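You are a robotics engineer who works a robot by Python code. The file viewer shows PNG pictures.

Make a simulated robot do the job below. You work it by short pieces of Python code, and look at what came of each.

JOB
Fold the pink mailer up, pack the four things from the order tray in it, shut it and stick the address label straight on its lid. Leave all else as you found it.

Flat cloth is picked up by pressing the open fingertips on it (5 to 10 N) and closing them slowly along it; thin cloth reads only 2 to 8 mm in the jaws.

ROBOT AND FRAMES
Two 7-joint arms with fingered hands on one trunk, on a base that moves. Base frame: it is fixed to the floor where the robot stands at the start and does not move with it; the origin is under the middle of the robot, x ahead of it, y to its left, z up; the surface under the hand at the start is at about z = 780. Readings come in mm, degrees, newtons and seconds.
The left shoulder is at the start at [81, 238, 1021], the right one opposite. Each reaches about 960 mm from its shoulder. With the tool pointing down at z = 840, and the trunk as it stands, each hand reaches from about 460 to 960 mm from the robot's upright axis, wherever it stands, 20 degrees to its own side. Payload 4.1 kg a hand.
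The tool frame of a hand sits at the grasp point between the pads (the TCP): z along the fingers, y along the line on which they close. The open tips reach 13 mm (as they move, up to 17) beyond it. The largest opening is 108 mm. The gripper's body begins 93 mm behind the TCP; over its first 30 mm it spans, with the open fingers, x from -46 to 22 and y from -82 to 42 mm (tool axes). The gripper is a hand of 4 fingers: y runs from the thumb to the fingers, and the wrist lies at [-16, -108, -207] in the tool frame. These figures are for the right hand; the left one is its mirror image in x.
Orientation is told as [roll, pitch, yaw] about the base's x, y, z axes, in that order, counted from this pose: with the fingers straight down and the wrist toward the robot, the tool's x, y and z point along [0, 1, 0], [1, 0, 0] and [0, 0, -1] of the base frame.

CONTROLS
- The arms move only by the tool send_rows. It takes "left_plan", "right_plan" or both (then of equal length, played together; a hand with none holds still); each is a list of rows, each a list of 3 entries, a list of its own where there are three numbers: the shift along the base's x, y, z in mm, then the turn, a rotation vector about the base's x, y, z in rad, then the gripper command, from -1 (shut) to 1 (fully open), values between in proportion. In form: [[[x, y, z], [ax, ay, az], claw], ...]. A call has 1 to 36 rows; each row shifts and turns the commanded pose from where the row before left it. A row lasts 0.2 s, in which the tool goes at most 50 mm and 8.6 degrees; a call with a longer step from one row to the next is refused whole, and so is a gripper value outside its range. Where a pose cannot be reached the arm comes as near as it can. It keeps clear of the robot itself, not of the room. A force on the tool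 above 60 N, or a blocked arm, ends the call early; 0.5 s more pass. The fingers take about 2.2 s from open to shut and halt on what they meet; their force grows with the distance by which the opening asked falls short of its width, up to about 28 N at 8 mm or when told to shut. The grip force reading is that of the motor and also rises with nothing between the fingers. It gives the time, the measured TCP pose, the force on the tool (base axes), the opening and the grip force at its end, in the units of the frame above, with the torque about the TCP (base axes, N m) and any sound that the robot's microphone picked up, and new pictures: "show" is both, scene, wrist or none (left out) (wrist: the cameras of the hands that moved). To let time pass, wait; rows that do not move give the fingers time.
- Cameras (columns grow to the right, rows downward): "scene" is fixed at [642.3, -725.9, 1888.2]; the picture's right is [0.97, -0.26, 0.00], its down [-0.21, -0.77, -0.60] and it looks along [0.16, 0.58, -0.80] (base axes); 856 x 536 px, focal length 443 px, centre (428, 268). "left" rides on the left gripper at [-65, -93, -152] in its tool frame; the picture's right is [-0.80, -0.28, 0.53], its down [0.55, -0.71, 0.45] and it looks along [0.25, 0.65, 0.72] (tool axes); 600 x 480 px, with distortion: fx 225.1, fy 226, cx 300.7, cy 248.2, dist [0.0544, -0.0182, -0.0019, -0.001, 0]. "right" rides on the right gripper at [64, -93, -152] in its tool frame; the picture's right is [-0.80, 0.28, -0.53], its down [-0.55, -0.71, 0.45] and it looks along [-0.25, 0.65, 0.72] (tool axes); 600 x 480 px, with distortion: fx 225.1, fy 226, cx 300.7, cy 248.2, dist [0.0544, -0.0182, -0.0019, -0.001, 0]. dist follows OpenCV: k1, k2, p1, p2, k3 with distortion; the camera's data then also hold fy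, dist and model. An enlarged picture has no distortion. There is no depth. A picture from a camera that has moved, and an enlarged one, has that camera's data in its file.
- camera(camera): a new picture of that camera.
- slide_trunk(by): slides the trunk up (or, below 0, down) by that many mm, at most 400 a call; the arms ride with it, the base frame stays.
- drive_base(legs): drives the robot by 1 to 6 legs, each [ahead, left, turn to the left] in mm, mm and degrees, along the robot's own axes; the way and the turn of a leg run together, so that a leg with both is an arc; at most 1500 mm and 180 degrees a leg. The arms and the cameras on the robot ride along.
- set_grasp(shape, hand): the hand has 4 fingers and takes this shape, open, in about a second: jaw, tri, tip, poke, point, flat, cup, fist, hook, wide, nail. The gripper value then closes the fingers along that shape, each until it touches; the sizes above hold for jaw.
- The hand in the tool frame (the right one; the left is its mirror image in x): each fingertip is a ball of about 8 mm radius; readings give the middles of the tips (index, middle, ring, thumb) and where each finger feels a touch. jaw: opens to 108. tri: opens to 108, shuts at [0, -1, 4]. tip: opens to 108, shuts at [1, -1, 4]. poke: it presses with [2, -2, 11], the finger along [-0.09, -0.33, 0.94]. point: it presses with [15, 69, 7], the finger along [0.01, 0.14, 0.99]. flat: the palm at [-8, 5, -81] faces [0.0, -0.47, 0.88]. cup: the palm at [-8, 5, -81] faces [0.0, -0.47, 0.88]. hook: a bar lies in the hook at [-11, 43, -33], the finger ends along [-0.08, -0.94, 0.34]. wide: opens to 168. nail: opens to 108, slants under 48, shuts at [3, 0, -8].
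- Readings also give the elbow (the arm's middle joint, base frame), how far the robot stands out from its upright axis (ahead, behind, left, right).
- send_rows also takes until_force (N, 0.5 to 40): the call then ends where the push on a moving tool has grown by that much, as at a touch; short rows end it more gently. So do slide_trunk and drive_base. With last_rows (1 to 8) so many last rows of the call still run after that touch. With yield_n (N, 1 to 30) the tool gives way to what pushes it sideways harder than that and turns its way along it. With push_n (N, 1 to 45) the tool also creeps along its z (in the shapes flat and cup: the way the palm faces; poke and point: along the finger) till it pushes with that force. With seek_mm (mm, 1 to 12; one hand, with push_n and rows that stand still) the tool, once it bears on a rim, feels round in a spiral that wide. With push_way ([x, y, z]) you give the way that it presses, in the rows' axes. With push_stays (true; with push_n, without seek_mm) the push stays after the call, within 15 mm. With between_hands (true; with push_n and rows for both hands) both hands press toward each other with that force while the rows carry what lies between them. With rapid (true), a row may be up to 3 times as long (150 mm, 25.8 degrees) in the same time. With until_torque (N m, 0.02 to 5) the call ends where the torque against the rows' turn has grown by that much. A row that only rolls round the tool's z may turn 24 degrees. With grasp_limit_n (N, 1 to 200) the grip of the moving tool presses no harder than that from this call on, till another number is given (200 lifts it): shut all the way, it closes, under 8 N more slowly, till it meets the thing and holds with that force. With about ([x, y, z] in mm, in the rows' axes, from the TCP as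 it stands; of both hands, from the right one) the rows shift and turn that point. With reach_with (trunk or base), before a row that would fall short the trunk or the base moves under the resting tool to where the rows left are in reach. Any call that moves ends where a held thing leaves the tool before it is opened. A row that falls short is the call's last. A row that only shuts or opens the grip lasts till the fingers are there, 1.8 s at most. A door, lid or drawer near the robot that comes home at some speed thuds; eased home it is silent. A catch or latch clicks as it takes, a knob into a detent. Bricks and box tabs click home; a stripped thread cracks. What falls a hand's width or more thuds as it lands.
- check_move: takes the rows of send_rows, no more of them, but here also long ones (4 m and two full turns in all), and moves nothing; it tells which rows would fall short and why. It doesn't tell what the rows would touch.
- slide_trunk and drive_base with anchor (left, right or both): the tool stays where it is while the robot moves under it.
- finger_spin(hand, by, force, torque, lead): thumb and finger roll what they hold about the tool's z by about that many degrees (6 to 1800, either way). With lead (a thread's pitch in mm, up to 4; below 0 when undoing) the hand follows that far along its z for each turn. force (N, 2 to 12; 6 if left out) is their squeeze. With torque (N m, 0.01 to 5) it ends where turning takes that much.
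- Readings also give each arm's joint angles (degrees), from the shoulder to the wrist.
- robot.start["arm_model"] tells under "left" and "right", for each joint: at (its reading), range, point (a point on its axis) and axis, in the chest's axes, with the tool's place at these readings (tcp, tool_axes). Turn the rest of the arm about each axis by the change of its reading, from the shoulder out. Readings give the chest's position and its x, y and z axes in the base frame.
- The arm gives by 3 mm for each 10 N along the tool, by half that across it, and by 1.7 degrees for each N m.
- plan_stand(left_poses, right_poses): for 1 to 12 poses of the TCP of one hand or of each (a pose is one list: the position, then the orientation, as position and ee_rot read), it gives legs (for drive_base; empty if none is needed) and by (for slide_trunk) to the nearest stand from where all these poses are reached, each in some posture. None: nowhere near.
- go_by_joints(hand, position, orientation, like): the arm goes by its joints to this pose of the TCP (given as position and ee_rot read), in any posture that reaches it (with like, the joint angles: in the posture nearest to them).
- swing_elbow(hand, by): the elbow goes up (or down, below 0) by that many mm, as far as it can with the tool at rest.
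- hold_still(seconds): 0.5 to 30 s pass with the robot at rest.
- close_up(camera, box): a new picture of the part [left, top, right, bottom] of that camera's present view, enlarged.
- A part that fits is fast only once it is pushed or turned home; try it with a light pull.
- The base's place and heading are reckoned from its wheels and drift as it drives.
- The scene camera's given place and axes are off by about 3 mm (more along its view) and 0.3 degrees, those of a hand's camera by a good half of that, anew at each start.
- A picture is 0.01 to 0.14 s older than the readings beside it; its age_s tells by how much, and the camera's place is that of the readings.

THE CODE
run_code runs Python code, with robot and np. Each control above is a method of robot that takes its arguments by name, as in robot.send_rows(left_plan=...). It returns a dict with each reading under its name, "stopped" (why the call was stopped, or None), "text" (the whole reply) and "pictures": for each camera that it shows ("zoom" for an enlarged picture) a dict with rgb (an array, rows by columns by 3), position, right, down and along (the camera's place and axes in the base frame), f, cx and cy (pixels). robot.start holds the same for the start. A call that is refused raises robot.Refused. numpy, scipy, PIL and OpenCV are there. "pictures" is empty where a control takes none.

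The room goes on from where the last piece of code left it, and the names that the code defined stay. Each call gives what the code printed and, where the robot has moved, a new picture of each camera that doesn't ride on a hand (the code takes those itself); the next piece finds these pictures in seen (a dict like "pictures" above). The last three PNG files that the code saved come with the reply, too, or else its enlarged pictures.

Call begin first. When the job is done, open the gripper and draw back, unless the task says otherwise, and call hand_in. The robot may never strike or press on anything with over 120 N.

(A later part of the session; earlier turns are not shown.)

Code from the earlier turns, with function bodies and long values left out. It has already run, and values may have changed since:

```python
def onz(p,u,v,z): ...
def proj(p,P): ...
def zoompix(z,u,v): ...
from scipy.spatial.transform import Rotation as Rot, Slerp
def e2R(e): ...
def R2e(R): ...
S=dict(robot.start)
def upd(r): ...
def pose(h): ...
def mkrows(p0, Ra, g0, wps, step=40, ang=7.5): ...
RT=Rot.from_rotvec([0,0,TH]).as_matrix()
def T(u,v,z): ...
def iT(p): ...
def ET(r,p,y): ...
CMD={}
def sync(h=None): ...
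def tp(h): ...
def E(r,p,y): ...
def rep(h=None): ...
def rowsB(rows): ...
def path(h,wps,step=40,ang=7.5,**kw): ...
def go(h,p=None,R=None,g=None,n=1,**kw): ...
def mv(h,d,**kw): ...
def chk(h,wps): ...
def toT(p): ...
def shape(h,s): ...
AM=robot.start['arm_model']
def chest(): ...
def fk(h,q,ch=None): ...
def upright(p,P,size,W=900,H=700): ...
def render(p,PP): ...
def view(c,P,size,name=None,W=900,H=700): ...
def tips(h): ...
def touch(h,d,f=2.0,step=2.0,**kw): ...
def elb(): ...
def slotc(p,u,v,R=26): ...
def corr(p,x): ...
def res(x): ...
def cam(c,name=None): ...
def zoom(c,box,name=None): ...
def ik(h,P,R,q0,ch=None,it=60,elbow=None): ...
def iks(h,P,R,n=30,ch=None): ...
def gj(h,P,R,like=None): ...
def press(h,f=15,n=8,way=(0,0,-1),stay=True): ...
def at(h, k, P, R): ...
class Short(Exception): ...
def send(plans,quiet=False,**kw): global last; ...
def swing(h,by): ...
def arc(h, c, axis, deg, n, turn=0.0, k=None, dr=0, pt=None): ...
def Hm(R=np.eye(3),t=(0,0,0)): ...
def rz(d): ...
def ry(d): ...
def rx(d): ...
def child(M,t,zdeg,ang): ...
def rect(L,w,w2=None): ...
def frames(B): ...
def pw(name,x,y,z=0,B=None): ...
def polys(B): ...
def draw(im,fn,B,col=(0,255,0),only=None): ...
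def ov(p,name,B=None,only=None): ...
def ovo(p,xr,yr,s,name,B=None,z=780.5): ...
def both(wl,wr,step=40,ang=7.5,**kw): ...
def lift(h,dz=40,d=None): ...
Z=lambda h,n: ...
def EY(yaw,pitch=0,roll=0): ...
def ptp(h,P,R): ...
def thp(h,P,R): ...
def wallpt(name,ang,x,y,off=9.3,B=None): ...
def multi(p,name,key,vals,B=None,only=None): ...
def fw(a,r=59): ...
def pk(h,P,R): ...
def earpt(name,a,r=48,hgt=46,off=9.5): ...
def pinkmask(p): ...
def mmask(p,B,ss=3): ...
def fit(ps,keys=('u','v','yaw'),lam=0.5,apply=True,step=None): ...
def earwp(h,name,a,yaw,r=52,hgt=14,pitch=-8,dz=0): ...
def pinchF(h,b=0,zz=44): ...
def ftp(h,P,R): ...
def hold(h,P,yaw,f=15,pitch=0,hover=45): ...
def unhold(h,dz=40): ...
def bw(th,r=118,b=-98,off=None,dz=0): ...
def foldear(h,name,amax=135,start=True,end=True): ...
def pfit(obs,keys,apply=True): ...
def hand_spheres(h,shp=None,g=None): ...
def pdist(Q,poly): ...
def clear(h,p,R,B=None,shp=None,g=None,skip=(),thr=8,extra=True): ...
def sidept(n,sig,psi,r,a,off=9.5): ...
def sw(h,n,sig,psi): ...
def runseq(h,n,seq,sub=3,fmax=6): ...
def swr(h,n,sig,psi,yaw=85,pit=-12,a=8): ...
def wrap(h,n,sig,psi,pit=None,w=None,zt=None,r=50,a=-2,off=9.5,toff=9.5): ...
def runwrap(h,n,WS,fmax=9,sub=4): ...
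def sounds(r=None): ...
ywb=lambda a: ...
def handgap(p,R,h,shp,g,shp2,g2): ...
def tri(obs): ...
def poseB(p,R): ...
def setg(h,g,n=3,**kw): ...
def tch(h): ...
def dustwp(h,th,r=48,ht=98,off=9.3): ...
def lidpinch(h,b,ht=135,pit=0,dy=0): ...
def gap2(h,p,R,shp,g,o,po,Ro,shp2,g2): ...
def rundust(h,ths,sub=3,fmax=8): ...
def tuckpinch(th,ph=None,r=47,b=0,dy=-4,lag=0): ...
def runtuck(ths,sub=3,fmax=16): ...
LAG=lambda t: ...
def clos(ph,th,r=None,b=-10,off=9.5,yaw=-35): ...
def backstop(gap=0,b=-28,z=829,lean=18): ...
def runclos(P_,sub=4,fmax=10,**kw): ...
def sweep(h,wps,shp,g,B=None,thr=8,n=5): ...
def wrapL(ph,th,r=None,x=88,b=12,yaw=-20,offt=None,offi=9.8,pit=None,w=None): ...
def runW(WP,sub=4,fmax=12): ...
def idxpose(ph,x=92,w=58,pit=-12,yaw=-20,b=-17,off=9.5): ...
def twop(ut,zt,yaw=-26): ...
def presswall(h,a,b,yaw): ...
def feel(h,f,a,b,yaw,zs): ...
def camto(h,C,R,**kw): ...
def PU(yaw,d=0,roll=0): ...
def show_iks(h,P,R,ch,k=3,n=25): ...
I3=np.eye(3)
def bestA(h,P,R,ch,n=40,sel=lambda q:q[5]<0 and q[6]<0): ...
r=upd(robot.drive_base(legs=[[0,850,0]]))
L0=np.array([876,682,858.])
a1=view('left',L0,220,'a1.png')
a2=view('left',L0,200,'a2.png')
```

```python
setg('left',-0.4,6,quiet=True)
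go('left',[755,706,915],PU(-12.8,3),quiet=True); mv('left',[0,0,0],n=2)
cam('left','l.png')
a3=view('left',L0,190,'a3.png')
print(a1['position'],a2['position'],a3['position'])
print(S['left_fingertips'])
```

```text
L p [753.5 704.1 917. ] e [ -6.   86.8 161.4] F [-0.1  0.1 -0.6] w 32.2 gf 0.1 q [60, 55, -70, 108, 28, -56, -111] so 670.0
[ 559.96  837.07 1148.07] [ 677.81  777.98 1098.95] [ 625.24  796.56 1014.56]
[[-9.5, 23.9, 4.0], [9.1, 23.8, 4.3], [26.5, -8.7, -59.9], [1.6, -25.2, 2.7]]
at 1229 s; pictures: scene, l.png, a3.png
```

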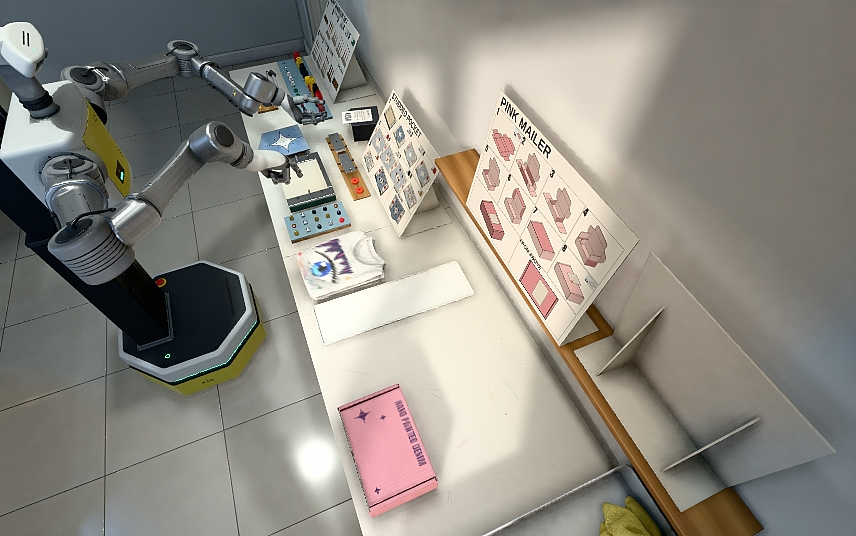

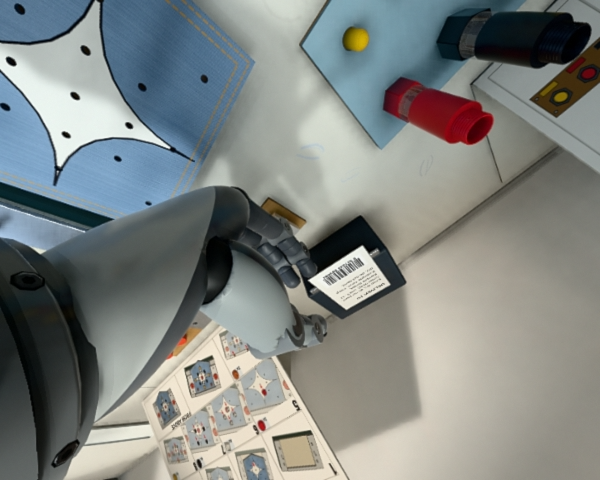

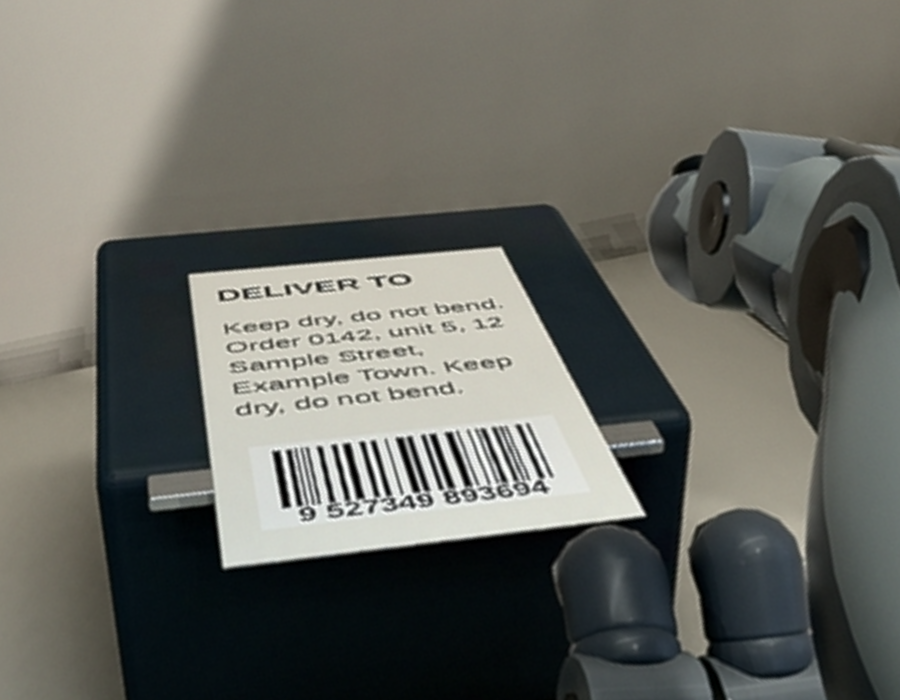

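```python
obs={'FL':[(a1,273,567),(a2,251,634),(a3,223,568)],
'BL':[(a1,205,259),(a2,188,237),(a3,189,275)],
'BR':[(a1,485,220),(a2,493,190),(a3,501,247)],
'FR':[(a1,610,511),(a3,645,516)],
'barL':[(a1,204,503),(a2,178,546),(a3,150,502)],
'barR':[(a1,626,433),(a3,663,442)]}
LP={}
for k,o in obs.items():
    t=tri(o); print(k,t); LP[k]=t[0] if isinstance(t,tuple) else t
for a,b in (('FL','BL'),('FR','BR'),('FL','FR'),('BL','BR')):
    d=LP[b]-LP[a]; print(a,b,np.linalg.norm(d).round(1),np.degrees(np.arctan2(d[1],d[0])).round(1),d[2].round(1))
for z in (850,855,860):
    P=[onz(a3,*c,z) for c in [(223,568),(189,275),(501,247),(645,516)]]
    print(z,[np.round(p[:2],1) for p in P], [round(float(np.linalg.norm(P[i]-P[(i+1)%4])),1) for i in range(4)])
```

```text
FL (array([829.62, 746.85, 854.29]), np.float64(0.7429750346819226))
BL (array([940.84, 721.2 , 854.37]), np.float64(0.8815541555801101))
BR (array([923.72, 647.13, 854.53]), np.float64(1.1126334422615864))
FR (array([814.92, 671.15, 852.05]), np.float64(0.5298075561044719))
barL (array([856.74, 752.74, 852.36]), np.float64(0.8501394770106171))
barR (array([838.49, 652.8 , 849.32]), np.float64(0.715947599193191))
FL BL 114.1 -13.0 0.1
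FR BR 111.5 -12.4 2.5
FL FR 77.2 -101.0 -2.2
BL BR 76.0 -103.0 0.2
850 [array([834.5, 745.1]), array([948.8, 718.5]), array([931.3, 642.6]), array([817. , 669.1])] [117.3, 78.0, 117.4, 77.9]
855 [array([828.2, 746.6]), array([939. , 720.9]), array([922. , 647.2]), array([811.1, 673. ])] [113.8, 75.6, 113.9, 75.5]
860 [array([821.8, 748.2]), array([929.1, 723.3]), array([912.7, 651.9]), array([805.3, 676.9])] [110.2, 73.2, 110.3, 73.2]
at 1229 s; pictures: none, as the robot has not moved
```

```python
go('left',[770,660,950],PU(-12.8,3),quiet=True); mv('left',[0,0,0],n=2,quiet=True)
cam('left','l.png')
b1=view('left',[770,700,800],130,'b1.png')
zs=zoom('scene',[255,110,365,190],'zs.png')
```

```text
at 1230 s; pictures: scene, l.png, b1.png, zs.png
```

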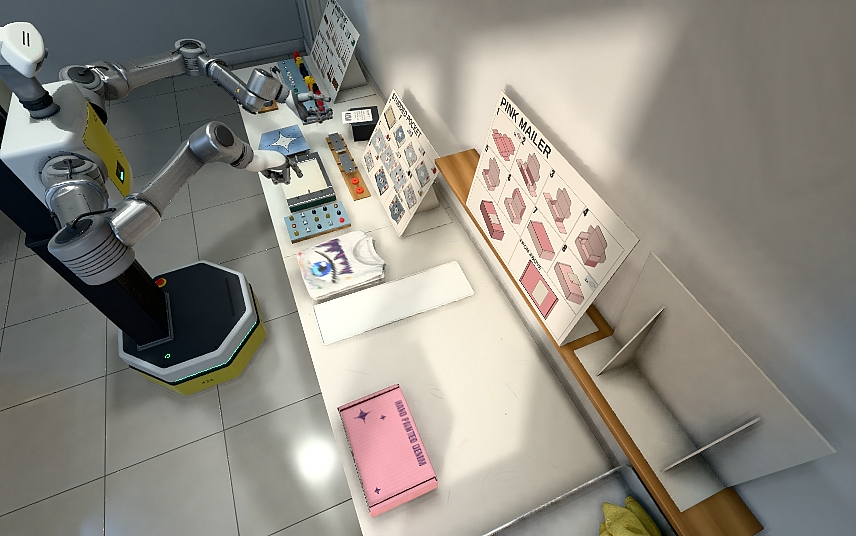

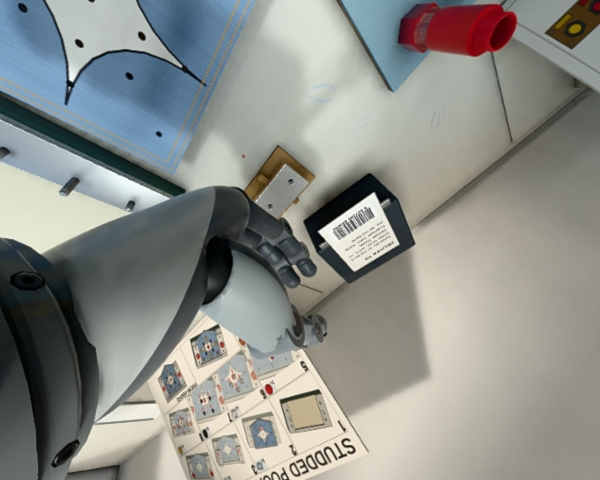

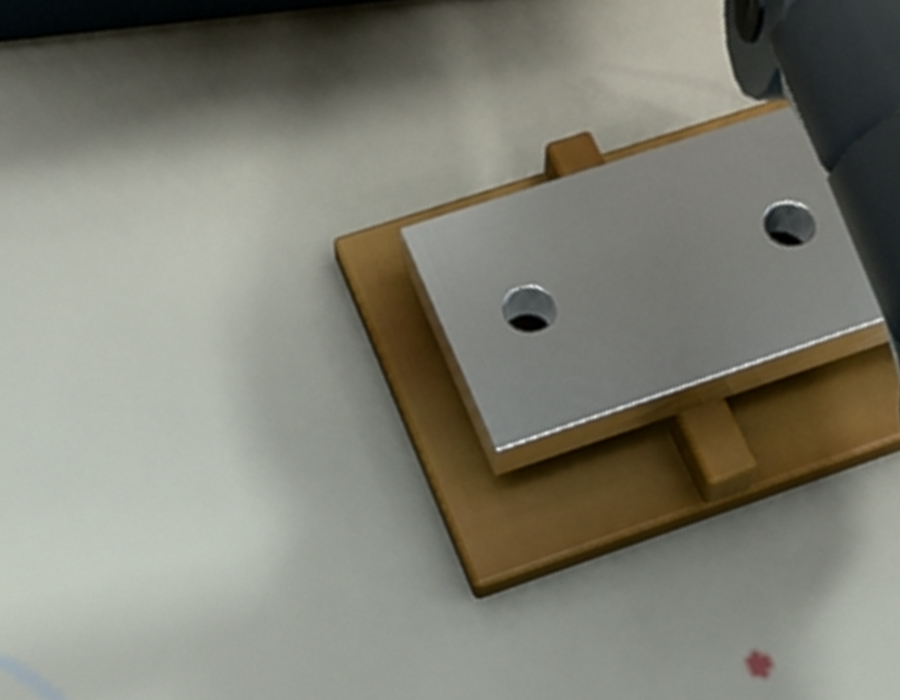

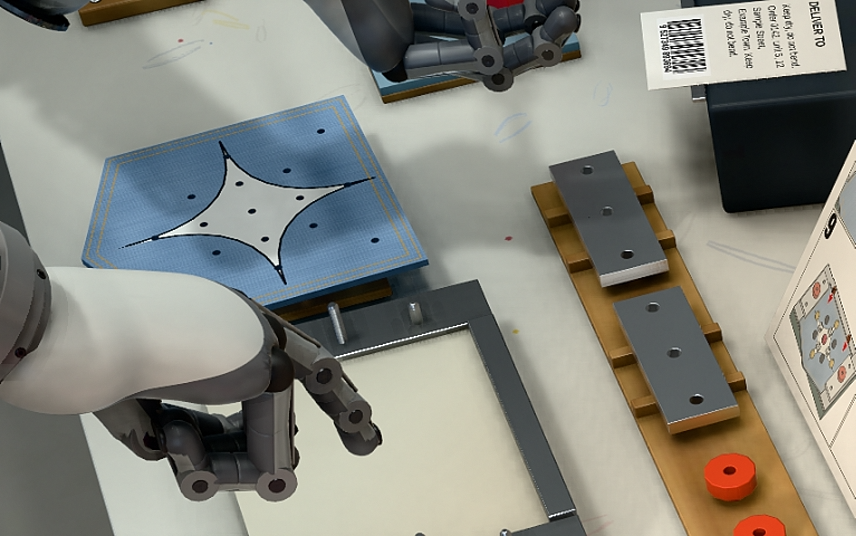

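```python
zs2=dict(zs); zs2['position']=np.array(zs['position'])+[-1.8,7,0]
print('plate',tri([(b1,497,450),(zs2,549,166)]), tri([(b1,402,231),(zs2,613,151)]))
print('board',tri([(b1,478,588),(zs2,531,186)]))
pl=cam('left')
print('pocket',tri([(pl,171,177),(zs2,428,260)]), tri([(pl,206,85),(zs2,376,178)]))
print('pins',tri([(pl,128,207),(zs2,413,303)]))
dl=np.array([np.cos(np.radians(-13)),np.sin(np.radians(-13)),0]); nl=np.array([-dl[1],dl[0],0])
FE=np.array([820.3,709.5,854.5])
for d in (0,5,10,15):
    R=PU(-13,d); P=FE+dl*12.5-R@np.array([0,0,3.5])
    Ps,rs,nm=hand_spheres('left','tri',-0.6); W=P+Ps@R.T
    i=np.argsort(W[:,2]-rs)[:4]
    print(d,[(nm[k],W[k,:2].round(0).tolist(),round(W[k,2]-rs[k])) for k in i])
```

```text
plate (array([751.29, 699.71, 801.3 ]), np.float64(0.6803581601480374)) (array([790.11, 699.64, 800.99]), np.float64(0.7744521774778729))
board (array([739.27, 707.11, 785.31]), np.float64(0.4147069846554317))
pocket (array([663.03, 624.24, 814.72]), np.float64(0.6565345220346567)) (array([653.7 , 711.52, 812.55]), np.float64(0.6876446081527945))
pins (array([644.94, 578.48, 824.19]), np.float64(0.3615007466810772))
0 [('idx', [790.0, 726.0], 807), ('mid', [786.0, 707.0], 807), ('palm', [738.0, 733.0], 808), ('palm', [731.0, 699.0], 808)]
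5 [('idx', [787.0, 726.0], 811), ('mid', [783.0, 708.0], 811), ('mid', [795.0, 705.0], 814), ('idx', [800.0, 724.0], 814)]
10 [('idx', [784.0, 727.0], 815), ('mid', [780.0, 709.0], 815), ('mid', [793.0, 706.0], 817), ('idx', [797.0, 724.0], 817)]
15 [('idx', [782.0, 728.0], 820), ('mid', [778.0, 709.0], 820), ('mid', [790.0, 706.0], 820), ('idx', [795.0, 725.0], 820)]
at 1230 s; pictures: none, as the robot has not moved
```

```python
RG=PU(-13,6); PG=FE+dl*12.5-RG@np.array([0,0,3.5])
setg('left',-0.6,3,quiet=True)
pre=PG-dl*30
wps=[(pre+[0,0,40],RG,None),(pre+[0,0,12],RG,None,3)]
chk('left',wps+[(PG,RG,None)])
path('left',wps)
go('left',pre,RG,step=3,until_force=2.5); mv('left',[0,0,0],n=2)
print(tips('left').round(1)); elb()
cam('left','l.png')
c1=view('left',FE+dl*15,130,'c1.png')
zs=zoom('scene',[315,95,375,145],'zs.png')
```

```text
every row is in reach
left 
L p [800.7 711.9 867.4] e [ -2.3  84.1 164.8] F [0.6 0.4 0.2] w 20.9 gf 0.1 q [61, 50, -73, 94, 32, -48, -116] so 670.0
L p [798.1 711.8 856.3] e [ -2.4  84.2 164.7] F [-0.2  0.   0.3] w 20.9 gf 0.0 q [60, 49, -73, 94, 31, -48, -116] so 670.0
L p [798.  711.8 856.2] e [ -2.2  84.1 164.9] F [0.5 0.2 0.6] w 20.9 gf 0.1 q [60, 49, -73, 94, 31, -48, -116] so 670.0
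[[802.8 720.5 837.2]
 [798.4 702.7 838.2]
 [734.6 698.7 869.4]
 [802.3 709.7 875.1]]
elbows [ 353.  967. 1027.] [ 163.  -78. 1243.] [851.0, 289.0, 524.0, 670.0]
at 1235 s; pictures: scene, l.png, c1.png, zs.png
```

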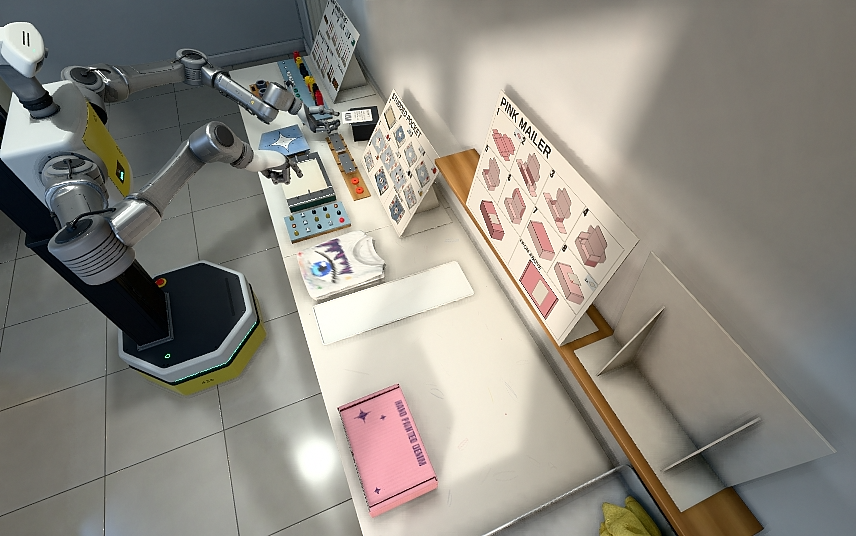

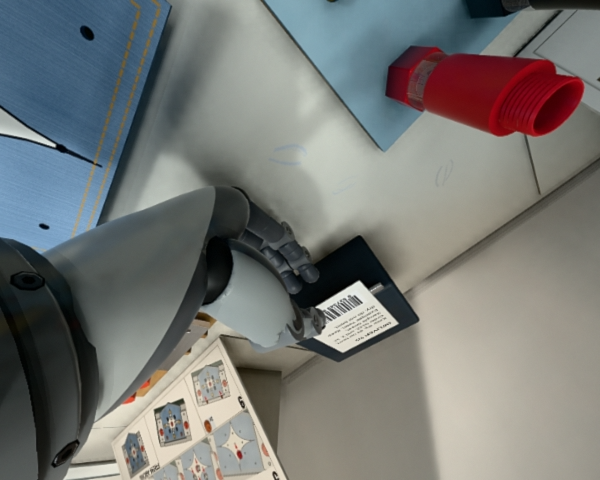

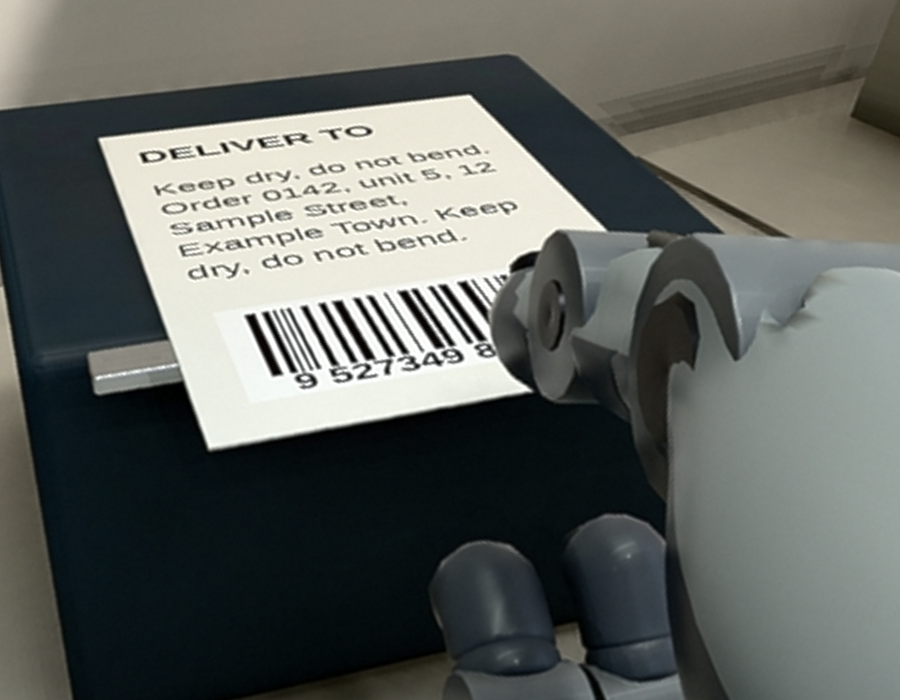

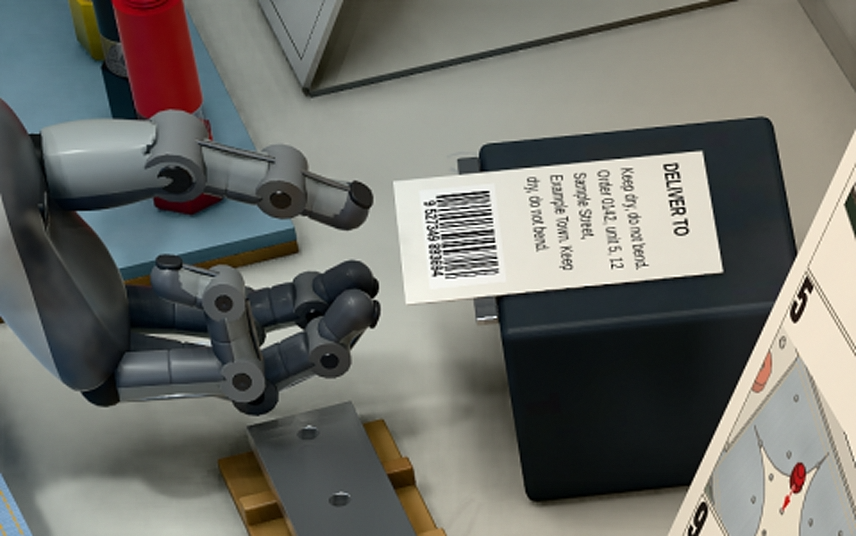

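```python
print([onz(c1,*c,854.5).round(1) for c in [(210,449),(98,138),(471,96),(94,378)]])
print(tri([(a1,273,567),(a2,251,634),(a3,223,568),(c1,210,449)]))
err=tp('left')[0]-CMD['left'][0]; print('err',err)
go('left',PG-err*np.array([1,1,0.7]),RG,step=3,until_force=2.0); mv('left',[0,0,0],n=2)
t=tips('left'); print(t.round(1)); print('depth',((t-FE)@dl).round(1),'side',((t-FE)@nl).round(1), tch('left'))
c1=view('left',FE+dl*15,130,'c1.png')
zs=zoom('scene',[315,95,375,145],'zs.png')
```

```text
[array([829.2, 746.1, 854.5]), array([940.9, 720.6, 854.5]), array([922.9, 646.8, 854.5]), array([854.3, 752.7, 854.5])]
(array([829.19, 746.75, 854.67]), np.float64(0.9186752204041855))
err [-1.85 -2.45  1.33]
L p [830.2 707.  855.5] e [ -2.3  84.2 164.7] F [-0.   1.3  0.7] w 20.9 gf 0.1 q [62, 46, -74, 86, 34, -45, -119] so 670.0
L p [829.9 706.8 855.3] e [ -2.1  84.1 164.8] F [0.2 0.3 1.1] w 20.9 gf 0.1 q [62, 46, -74, 86, 34, -45, -119] so 670.0
[[834.8 715.5 836.3]
 [830.3 697.8 837.3]
 [766.5 694.  868.5]
 [834.2 704.7 874.2]]
depth [ 12.8  12.3 -48.9  14.6] side [  9.1  -9.2 -27.2  -1.5] []
at 1238 s; pictures: scene, c1.png, zs.png
```

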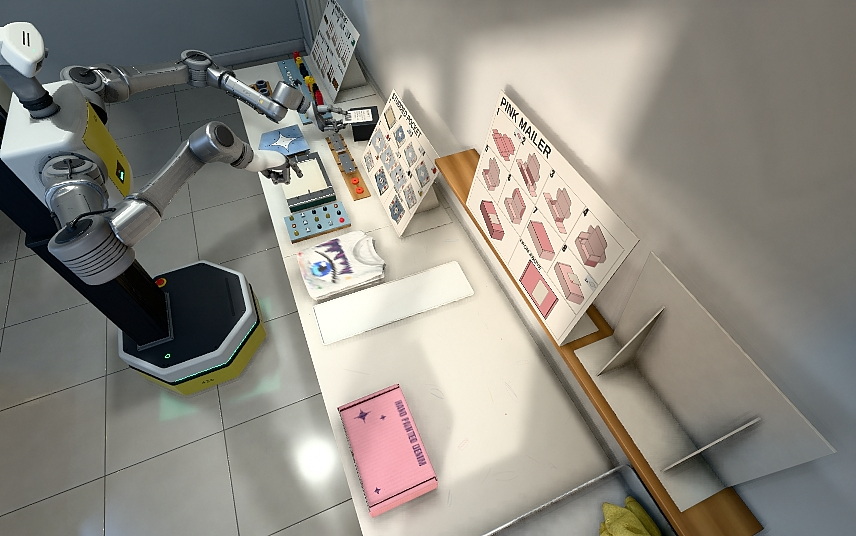

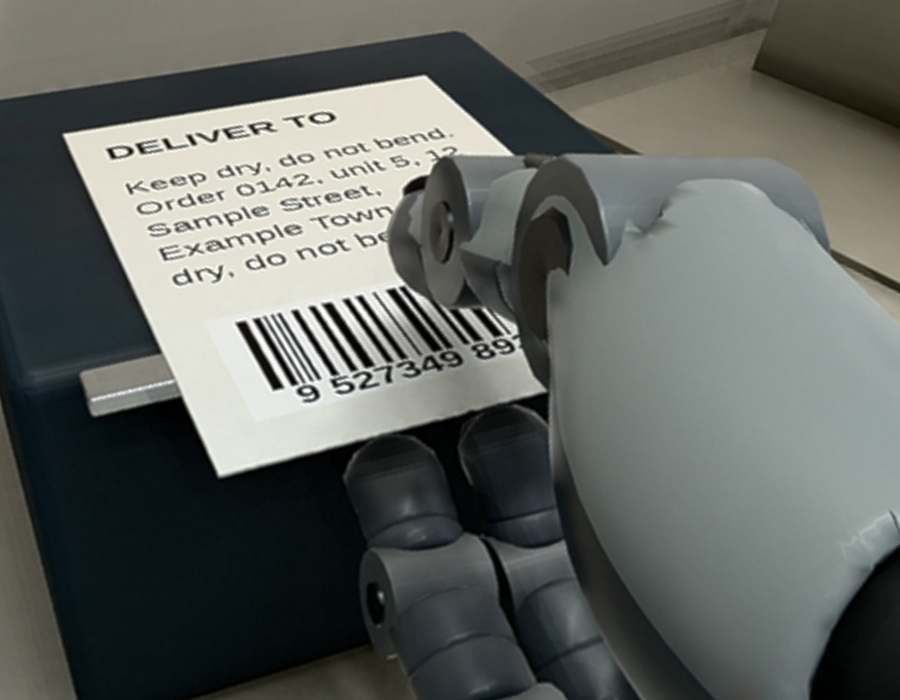

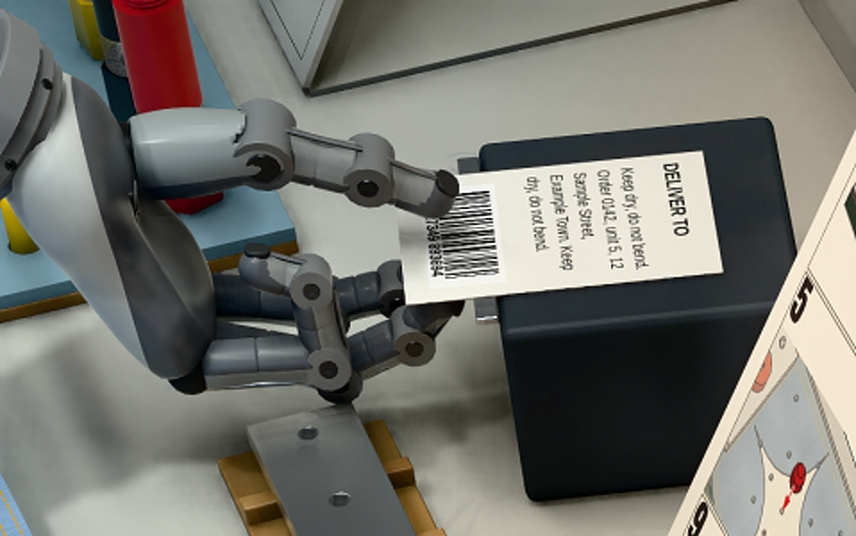

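```python
mv('left',[0,0,-1],quiet=True)
setg('left',-0.8,3,grasp_limit_n=12)
print(tch('left'))
setg('left',-1,5)
print(tch('left'), S['left_fingertips']); t=tips('left'); print(t.round(1))
c1=view('left',FE+dl*15,130,'c1.png')
zs=zoom('scene',[315,95,375,145],'zs.png')
```

```text
L p [830.4 705.3 853.9] e [ -2.2  84.1 165. ] F [-0.4 -0.  -0.4] w 7.9 gf 0.0 q [62, 46, -74, 86, 34, -45, -119] so 670.0
[]
L p [830.9 706.8 854.7] e [ -2.4  84.1 164.7] F [ 1.7 -0.3  2.6] w 0.1 gf 12.4 q [62, 46, -74, 86, 34, -44, -119] so 670.0
    left_touch: [[-8.6, -0.6, 3.8], [10.2, 0.0, 2.3], -, [-1.3, -1.0, 4.2]]
['left_touch: [[-8.6, -0.6, 3.8], [10.2, 0.0, 2.3], -, [-1.3, -1.0, 4.2]]'] [[-8.3, 5.4, 3.9], [10.9, 4.5, 3.0], [26.5, -5.8, -68.5], [-0.4, -7.2, 2.9]]
[[836.  714.2 849. ]
 [831.  695.6 849.9]
 [759.2 696.  867.4]
 [834.5 706.4 861.6]]
at 1242 s; pictures: scene, c1.png, zs.png
```

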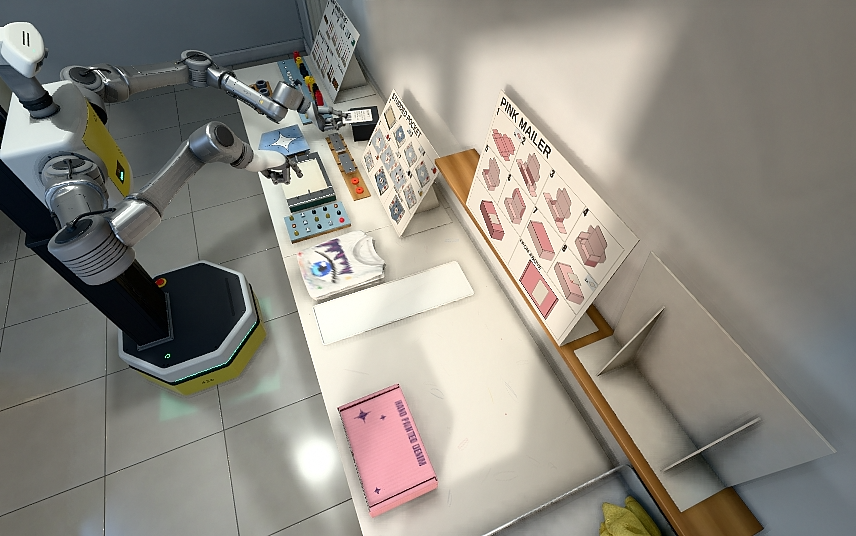

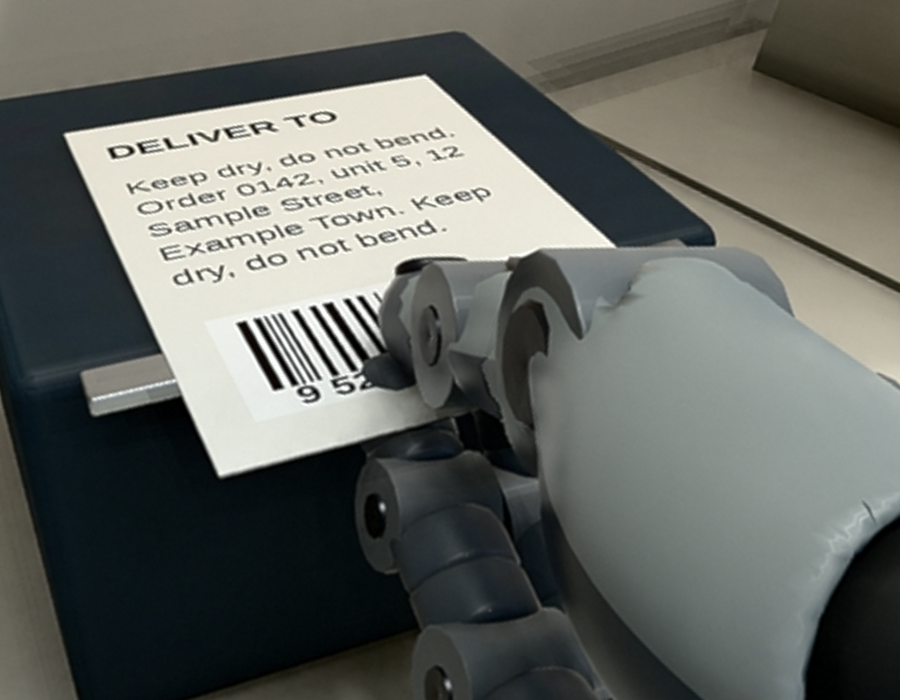

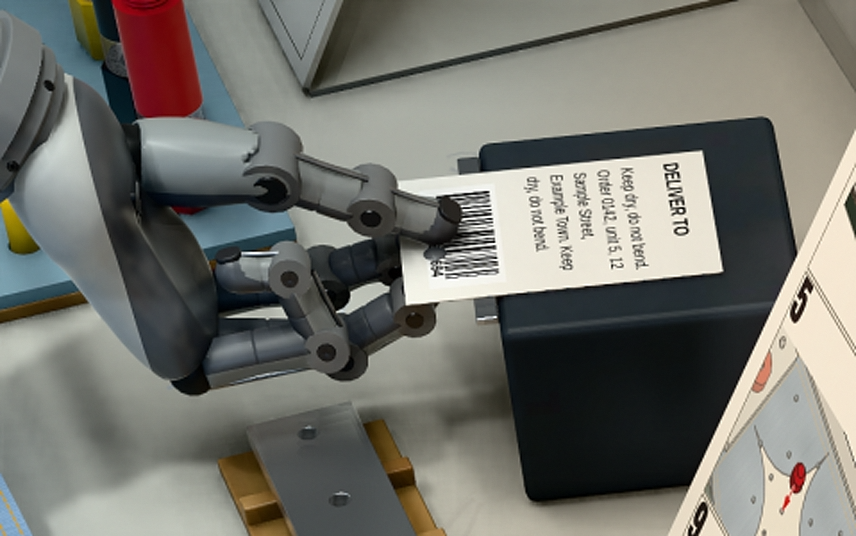

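```python
for i in range(3):
    r=mv('left',-dl*2.0+np.array([0,0,1.5]),n=3)
    print(RT.T@np.array(S['left_contact_force']), r.get('heard'))
c1=view('left',FE+dl*25,150,'c1.png')
zs=zoom('scene',[315,95,375,145],'zs.png')
```

```text
L p [830.6 706.8 854.7] e [ -2.3  84.2 164.7] F [ 3.4 -0.8  2.1] w 0.1 gf 11.9 q [62, 46, -74, 86, 34, -45, -119] so 670.0
    left_touch: [[-9.2, -0.7, 4.8], [10.0, -0.9, 2.6], -, [-0.6, -0.8, 3.1]]
[ 3.43 -0.78  2.1 ] None
L p [827.9 709.4 856.6] e [ -2.1  84.1 164.9] F [-0.4  0.1 -0.3] w 0.1 gf 12.1 q [62, 46, -74, 87, 34, -45, -119] so 670.0
    left_touch: [[-9.7, -0.4, 4.0], [10.0, -0.3, 2.7], -, [-1.4, -1.6, 4.2]]
[-0.4   0.05 -0.3 ] None
L p [823.7 707.8 857.5] e [ -2.1  84.1 164.9] F [-0.1 -0.3 -0.1] w 0.1 gf 12.1 q [62, 47, -74, 88, 34, -45, -118] so 670.0
    left_touch: [[-9.1, -0.9, 4.7], [10.5, -0.1, 3.2], -, [-1.4, -1.3, 3.5]]
[-0.14 -0.28 -0.1 ] None
at 1245 s; pictures: scene, c1.png, zs.png
```

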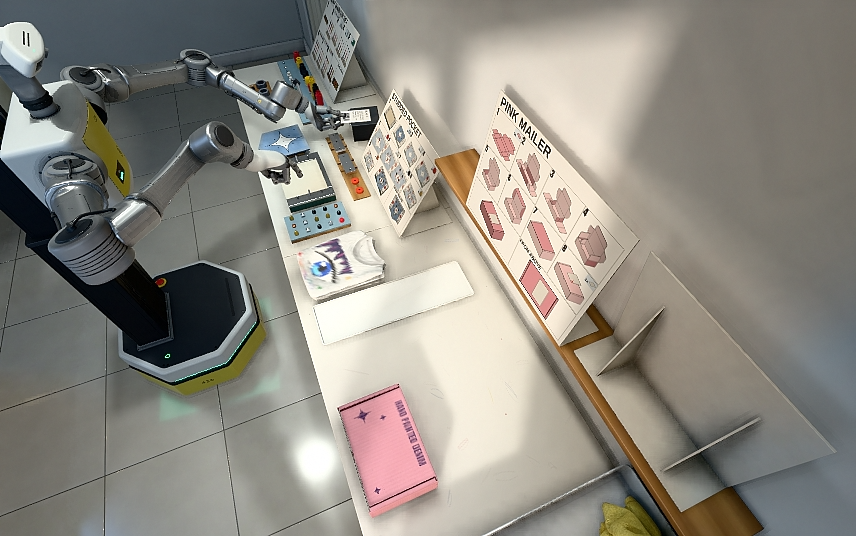

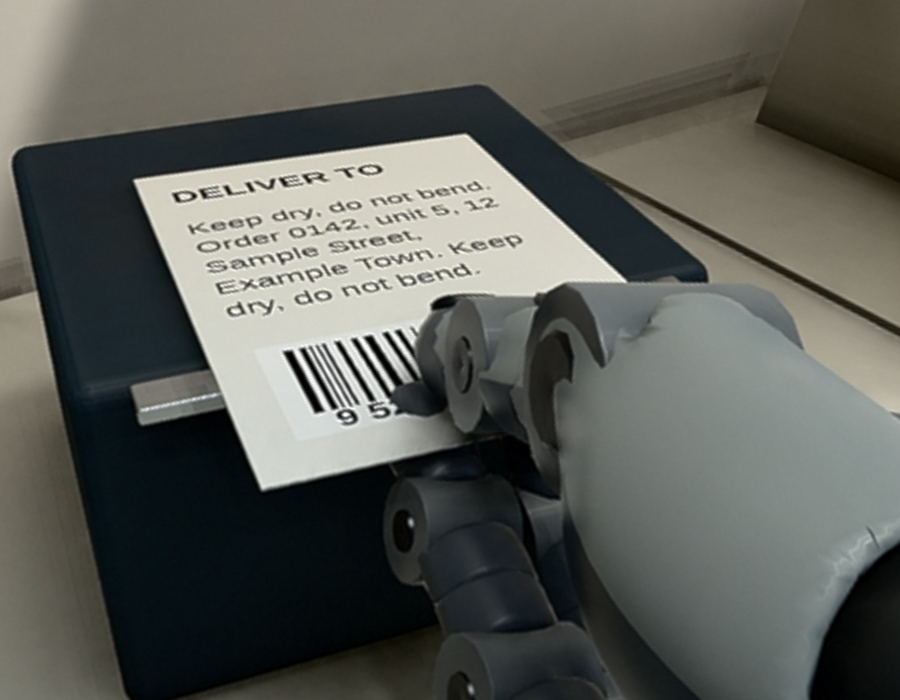

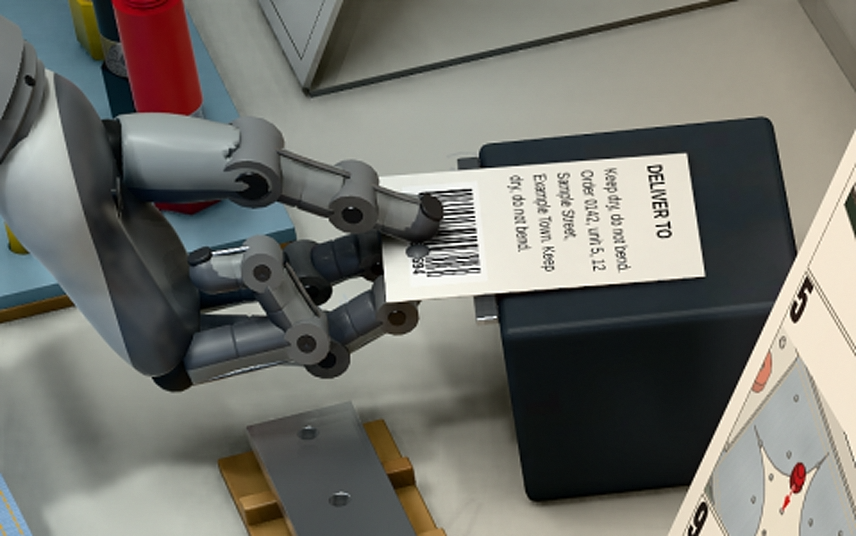

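```python
mv('left',-dl*8+np.array([0,0,25]),step=4,quiet=True)
mv('left',-dl*20+np.array([0,0,25]),step=8)
p,R=tp('left')
c1=view('left',p+dl*50,160,'c1.png')
zs=zoom('scene',[305,80,385,145],'zs.png')
```

```text
L p [797.  715.7 908.4] e [ -2.3  84.1 164.9] F [ 0.2 -0.1  1.2] w 0.1 gf 11.8 q [63, 52, -71, 98, 36, -51, -118] so 670.0
    left_touch: [[-10.1, -1.1, 3.4], [10.4, 0.1, 2.8], -, [-0.4, -1.3, 4.0]]
at 1249 s; pictures: scene, c1.png, zs.png
```

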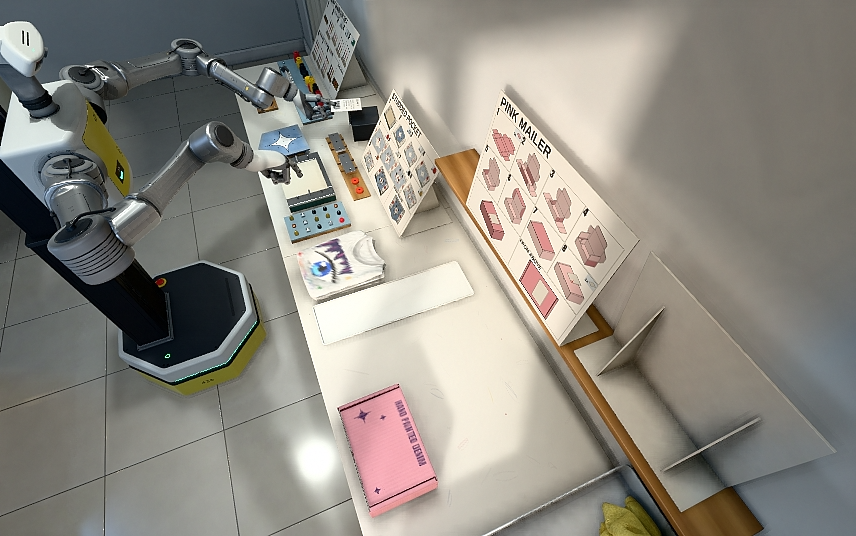

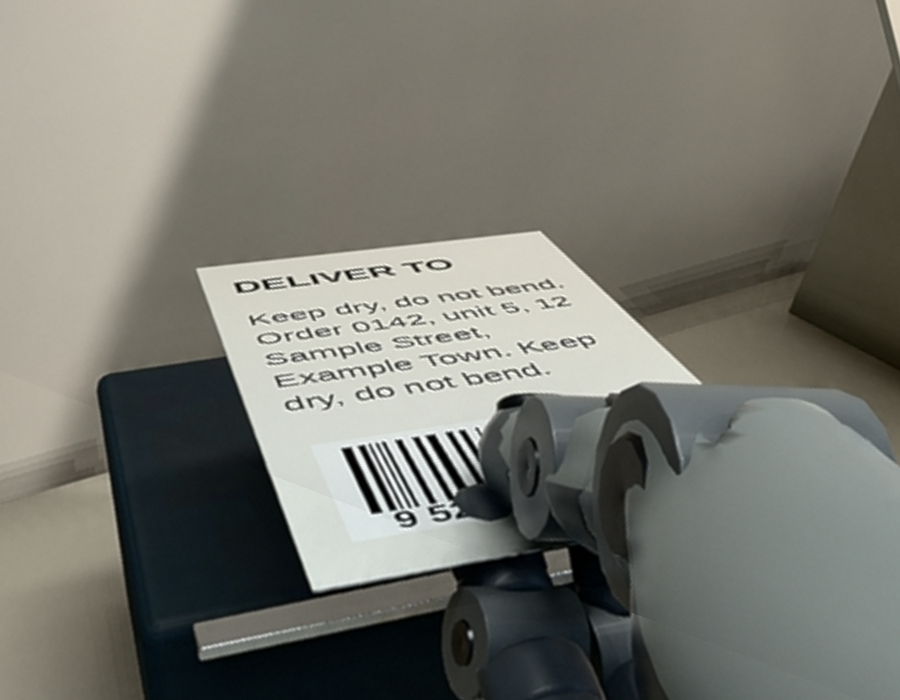

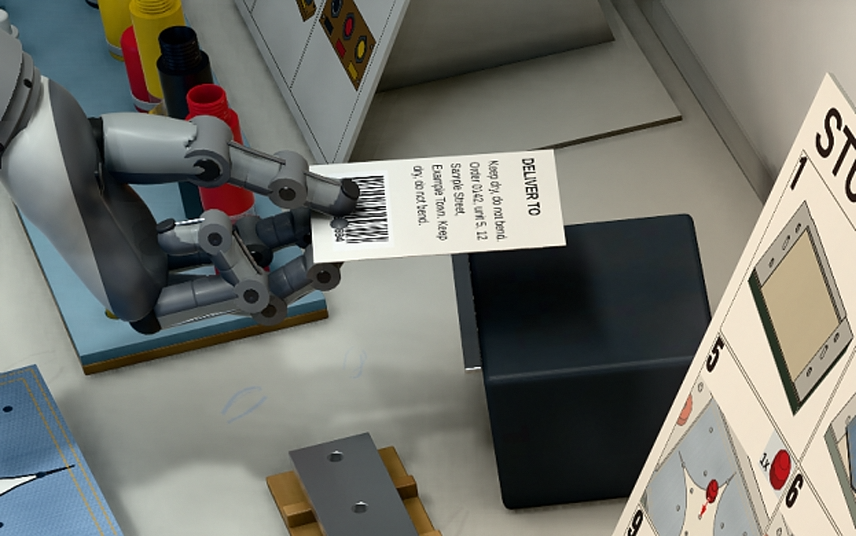

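```python
go('left',[760,722,960],step=15,quiet=True)
go('left',[680,720,1030],PU(-8,10),step=20)
qL=np.array(S['left_joint angles']); qR=np.array(S['right_joint angles'])
def track(h,q,poses,ch,n=8,p0=None):
    out=[]; lim=np.array(AM[h]['range'])
    p,R,_,_=fk(h,q,ch)
    for P2,R2 in poses:
        for t in np.linspace(0,1,n+1)[1:]:
            Ri=Rot.from_rotvec(Rot.from_matrix(R2@R.T).as_rotvec()*t).as_matrix()@R
            q,e,pts=ik(h,p*(1-t)+np.array(P2)*t,Ri,q,ch)
        p,R=np.array(P2,float),R2
        out.append((round(e,1),int(np.minimum(q-lim[:,0],lim[:,1]-q).min()),q.round(0).astype(int).tolist(),pts[3].round(0).tolist()))
    return out
for (u,v,zc) in [(-30,-340,1124),(-30,-390,1124),(-30,-390,1220),(-50,-440,1220)]:
    ch=(np.array([u,v,zc],float),I3); print(u,v,zc)
    for o in track('left',qL,[([513,-533,950],PU(0,21)),([513,-533,877],PU(0,21)),([460,-533,890],PU(0,21))],ch)[1:]: print('  L',o)
    Rr=EY(45,-5)
    for o in track('right',qR,[(ptp('right',[611,-533,860],Rr),Rr)],ch): print('  R',o)
```

```text
L p [ 678.1  717.9 1031.1] e [ -2.5  80.  169.3] F [-0.2 -0.3  0.2] w 0.1 gf 12.0 q [72, 65, -67, 126, 49, -73, -107] so 670.0
    left_touch: [[-9.6, -1.6, 4.2], [8.7, 0.2, 2.8], -, [-1.6, -0.5, 2.6]]
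-30 -340 1124
  L (np.float64(0.1), 16, [81, 3, -83, 102, 47, -98, -66], [418.0, -212.0, 1057.0])
  L (np.float64(0.1), 9, [81, 1, -82, 109, 49, -105, -60], [413.0, -224.0, 1055.0])
  R (np.float64(0.2), 22, [65, 78, -82, 121, 64, -30, 25], [250.0, -908.0, 1151.0])
-30 -390 1124
  L (np.float64(0.1), 14, [79, 10, -83, 111, 46, -100, -65], [427.0, -214.0, 1052.0])
  L (np.float64(0.1), 7, [79, 7, -83, 118, 47, -107, -59], [424.0, -228.0, 1049.0])
  R (np.float64(0.1), 21, [65, 73, -81, 122, 56, -34, 35], [277.0, -941.0, 1134.0])
-30 -390 1220
  L (np.float64(0.1), 20, [69, 7, -90, 103, 35, -95, -67], [403.0, -212.0, 1078.0])
  L (np.float64(0.1), 12, [68, 5, -90, 111, 34, -102, -62], [398.0, -221.0, 1069.0])
  R (np.float64(0.1), 29, [57, 67, -85, 115, 42, -28, 40], [284.0, -930.0, 1172.0])
-50 -440 1220
  L (np.float64(0.1), 21, [67, 14, -89, 108, 33, -94, -70], [387.0, -210.0, 1076.0])
  L (np.float64(0.1), 13, [66, 13, -90, 116, 32, -101, -65], [383.0, -217.0, 1067.0])
  R (np.float64(0.1), 32, [59, 60, -85, 112, 41, -32, 43], [297.0, -948.0, 1156.0])
at 1252 s; pictures: scene
```

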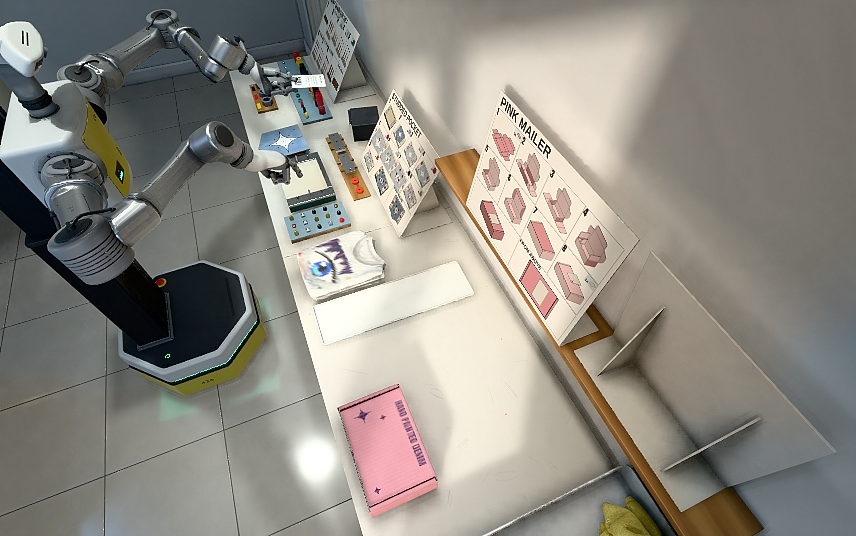

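```python
print(S['robot x, y, heading'], chest()[0]); elb()
r=upd(robot.drive_base(legs=[[-12,-862,-0.5]])); sync()
print(r['stopped'], r['robot x, y, heading'], chest()[0]); rep(); print(tch('left')); elb()
cam('left','l.png'); cam('right','r.png');
```

```text
[-102.1, 500.3, 8.9] [ -26.61  510.3  1121.5 ]
elbows [ 320. 1028. 1144.] [ 165.  -79. 1243.] [728.0, 289.0, 579.0, 670.0]
None [23.7, -368.0, 8.4] [ -25.59 -372.82 1120.9 ]
L p [ 678.9 -169.9 1032. ] e [ -1.7  80.  170.1] F [0.  0.  0.2] w 0.1 gf 11.9 q [72, 65, -67, 126, 49, -73, -106] so 670.0
R p [ 517.7 -689.7 1037.3] e [-0.2  0.2 10.3] F [-0.2 -0.1  0.8] w 103.8 gf 0.0 q [81, 97, -71, 138, 74, -60, 58] so 670.0
['left_touch: [[-9.6, -1.6, 4.2], [8.7, 0.2, 2.8], -, [-1.6, -0.5, 2.6]]']
elbows [ 329.  141. 1143.] [ 162. -962. 1243.] [729.0, 289.0, 578.0, 670.0]
at 1257 s; pictures: scene, l.png, r.png
```

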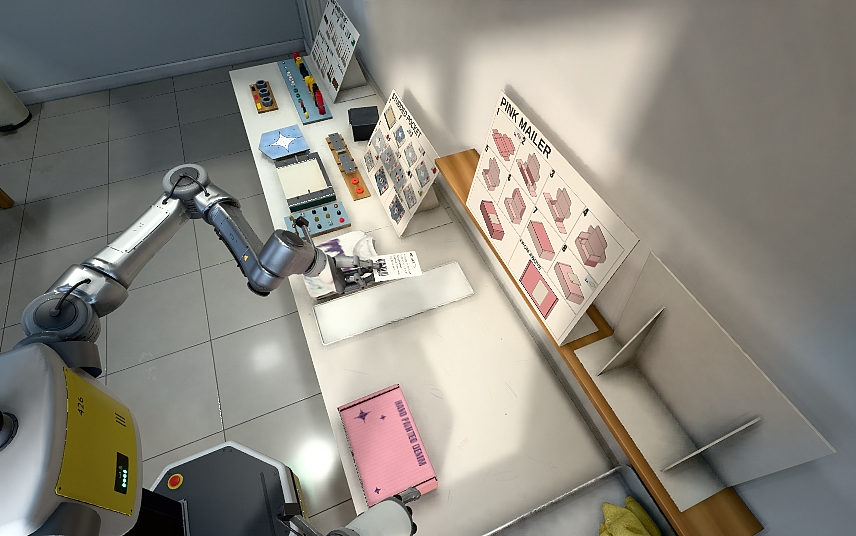

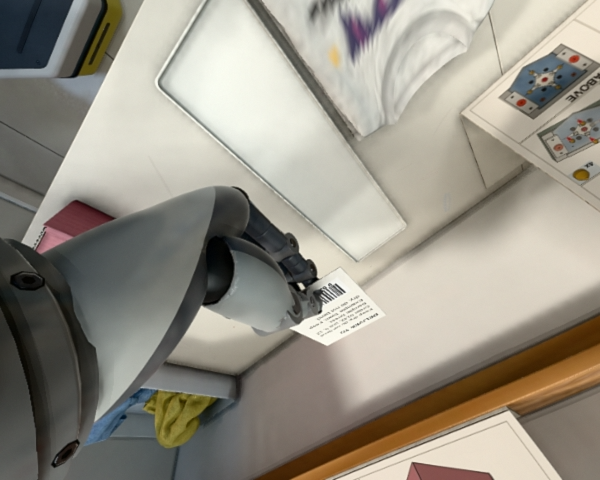

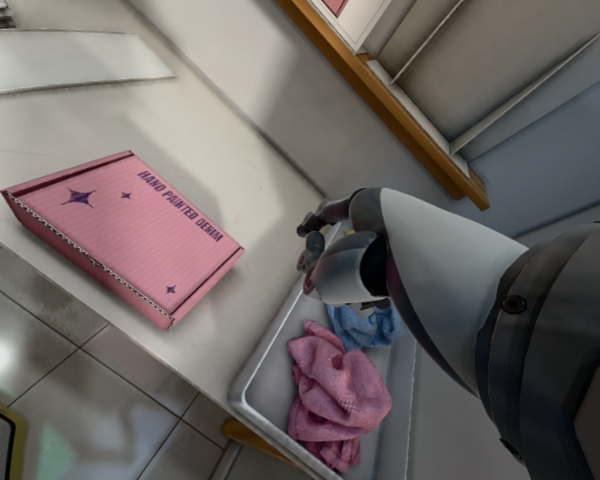

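```python
r=upd(robot.slide_trunk(by=70)); sync()
Rr=EY(40,-5)
wps=[(np.array([610,-660,1010.]),Rr,None,3)]
chk('right',wps)
path('right',wps); elb()
rb=view('right',[560,-513,850],290,'rb.png')
```

```text
every row is in reach
right 
R p [ 607.8 -661.9 1009.2] e [ 0.2 -5.3 40.2] F [ 0.4 -0.9  0.1] w 103.8 gf 0.1 q [70, 84, -74, 119, 82, -37, 16] so 655.0
elbows [ 329.  138. 1214.] [ 234. -948. 1258.] [729.0, 289.0, 578.0, 655.0]
at 1261 s; pictures: scene, rb.png
```

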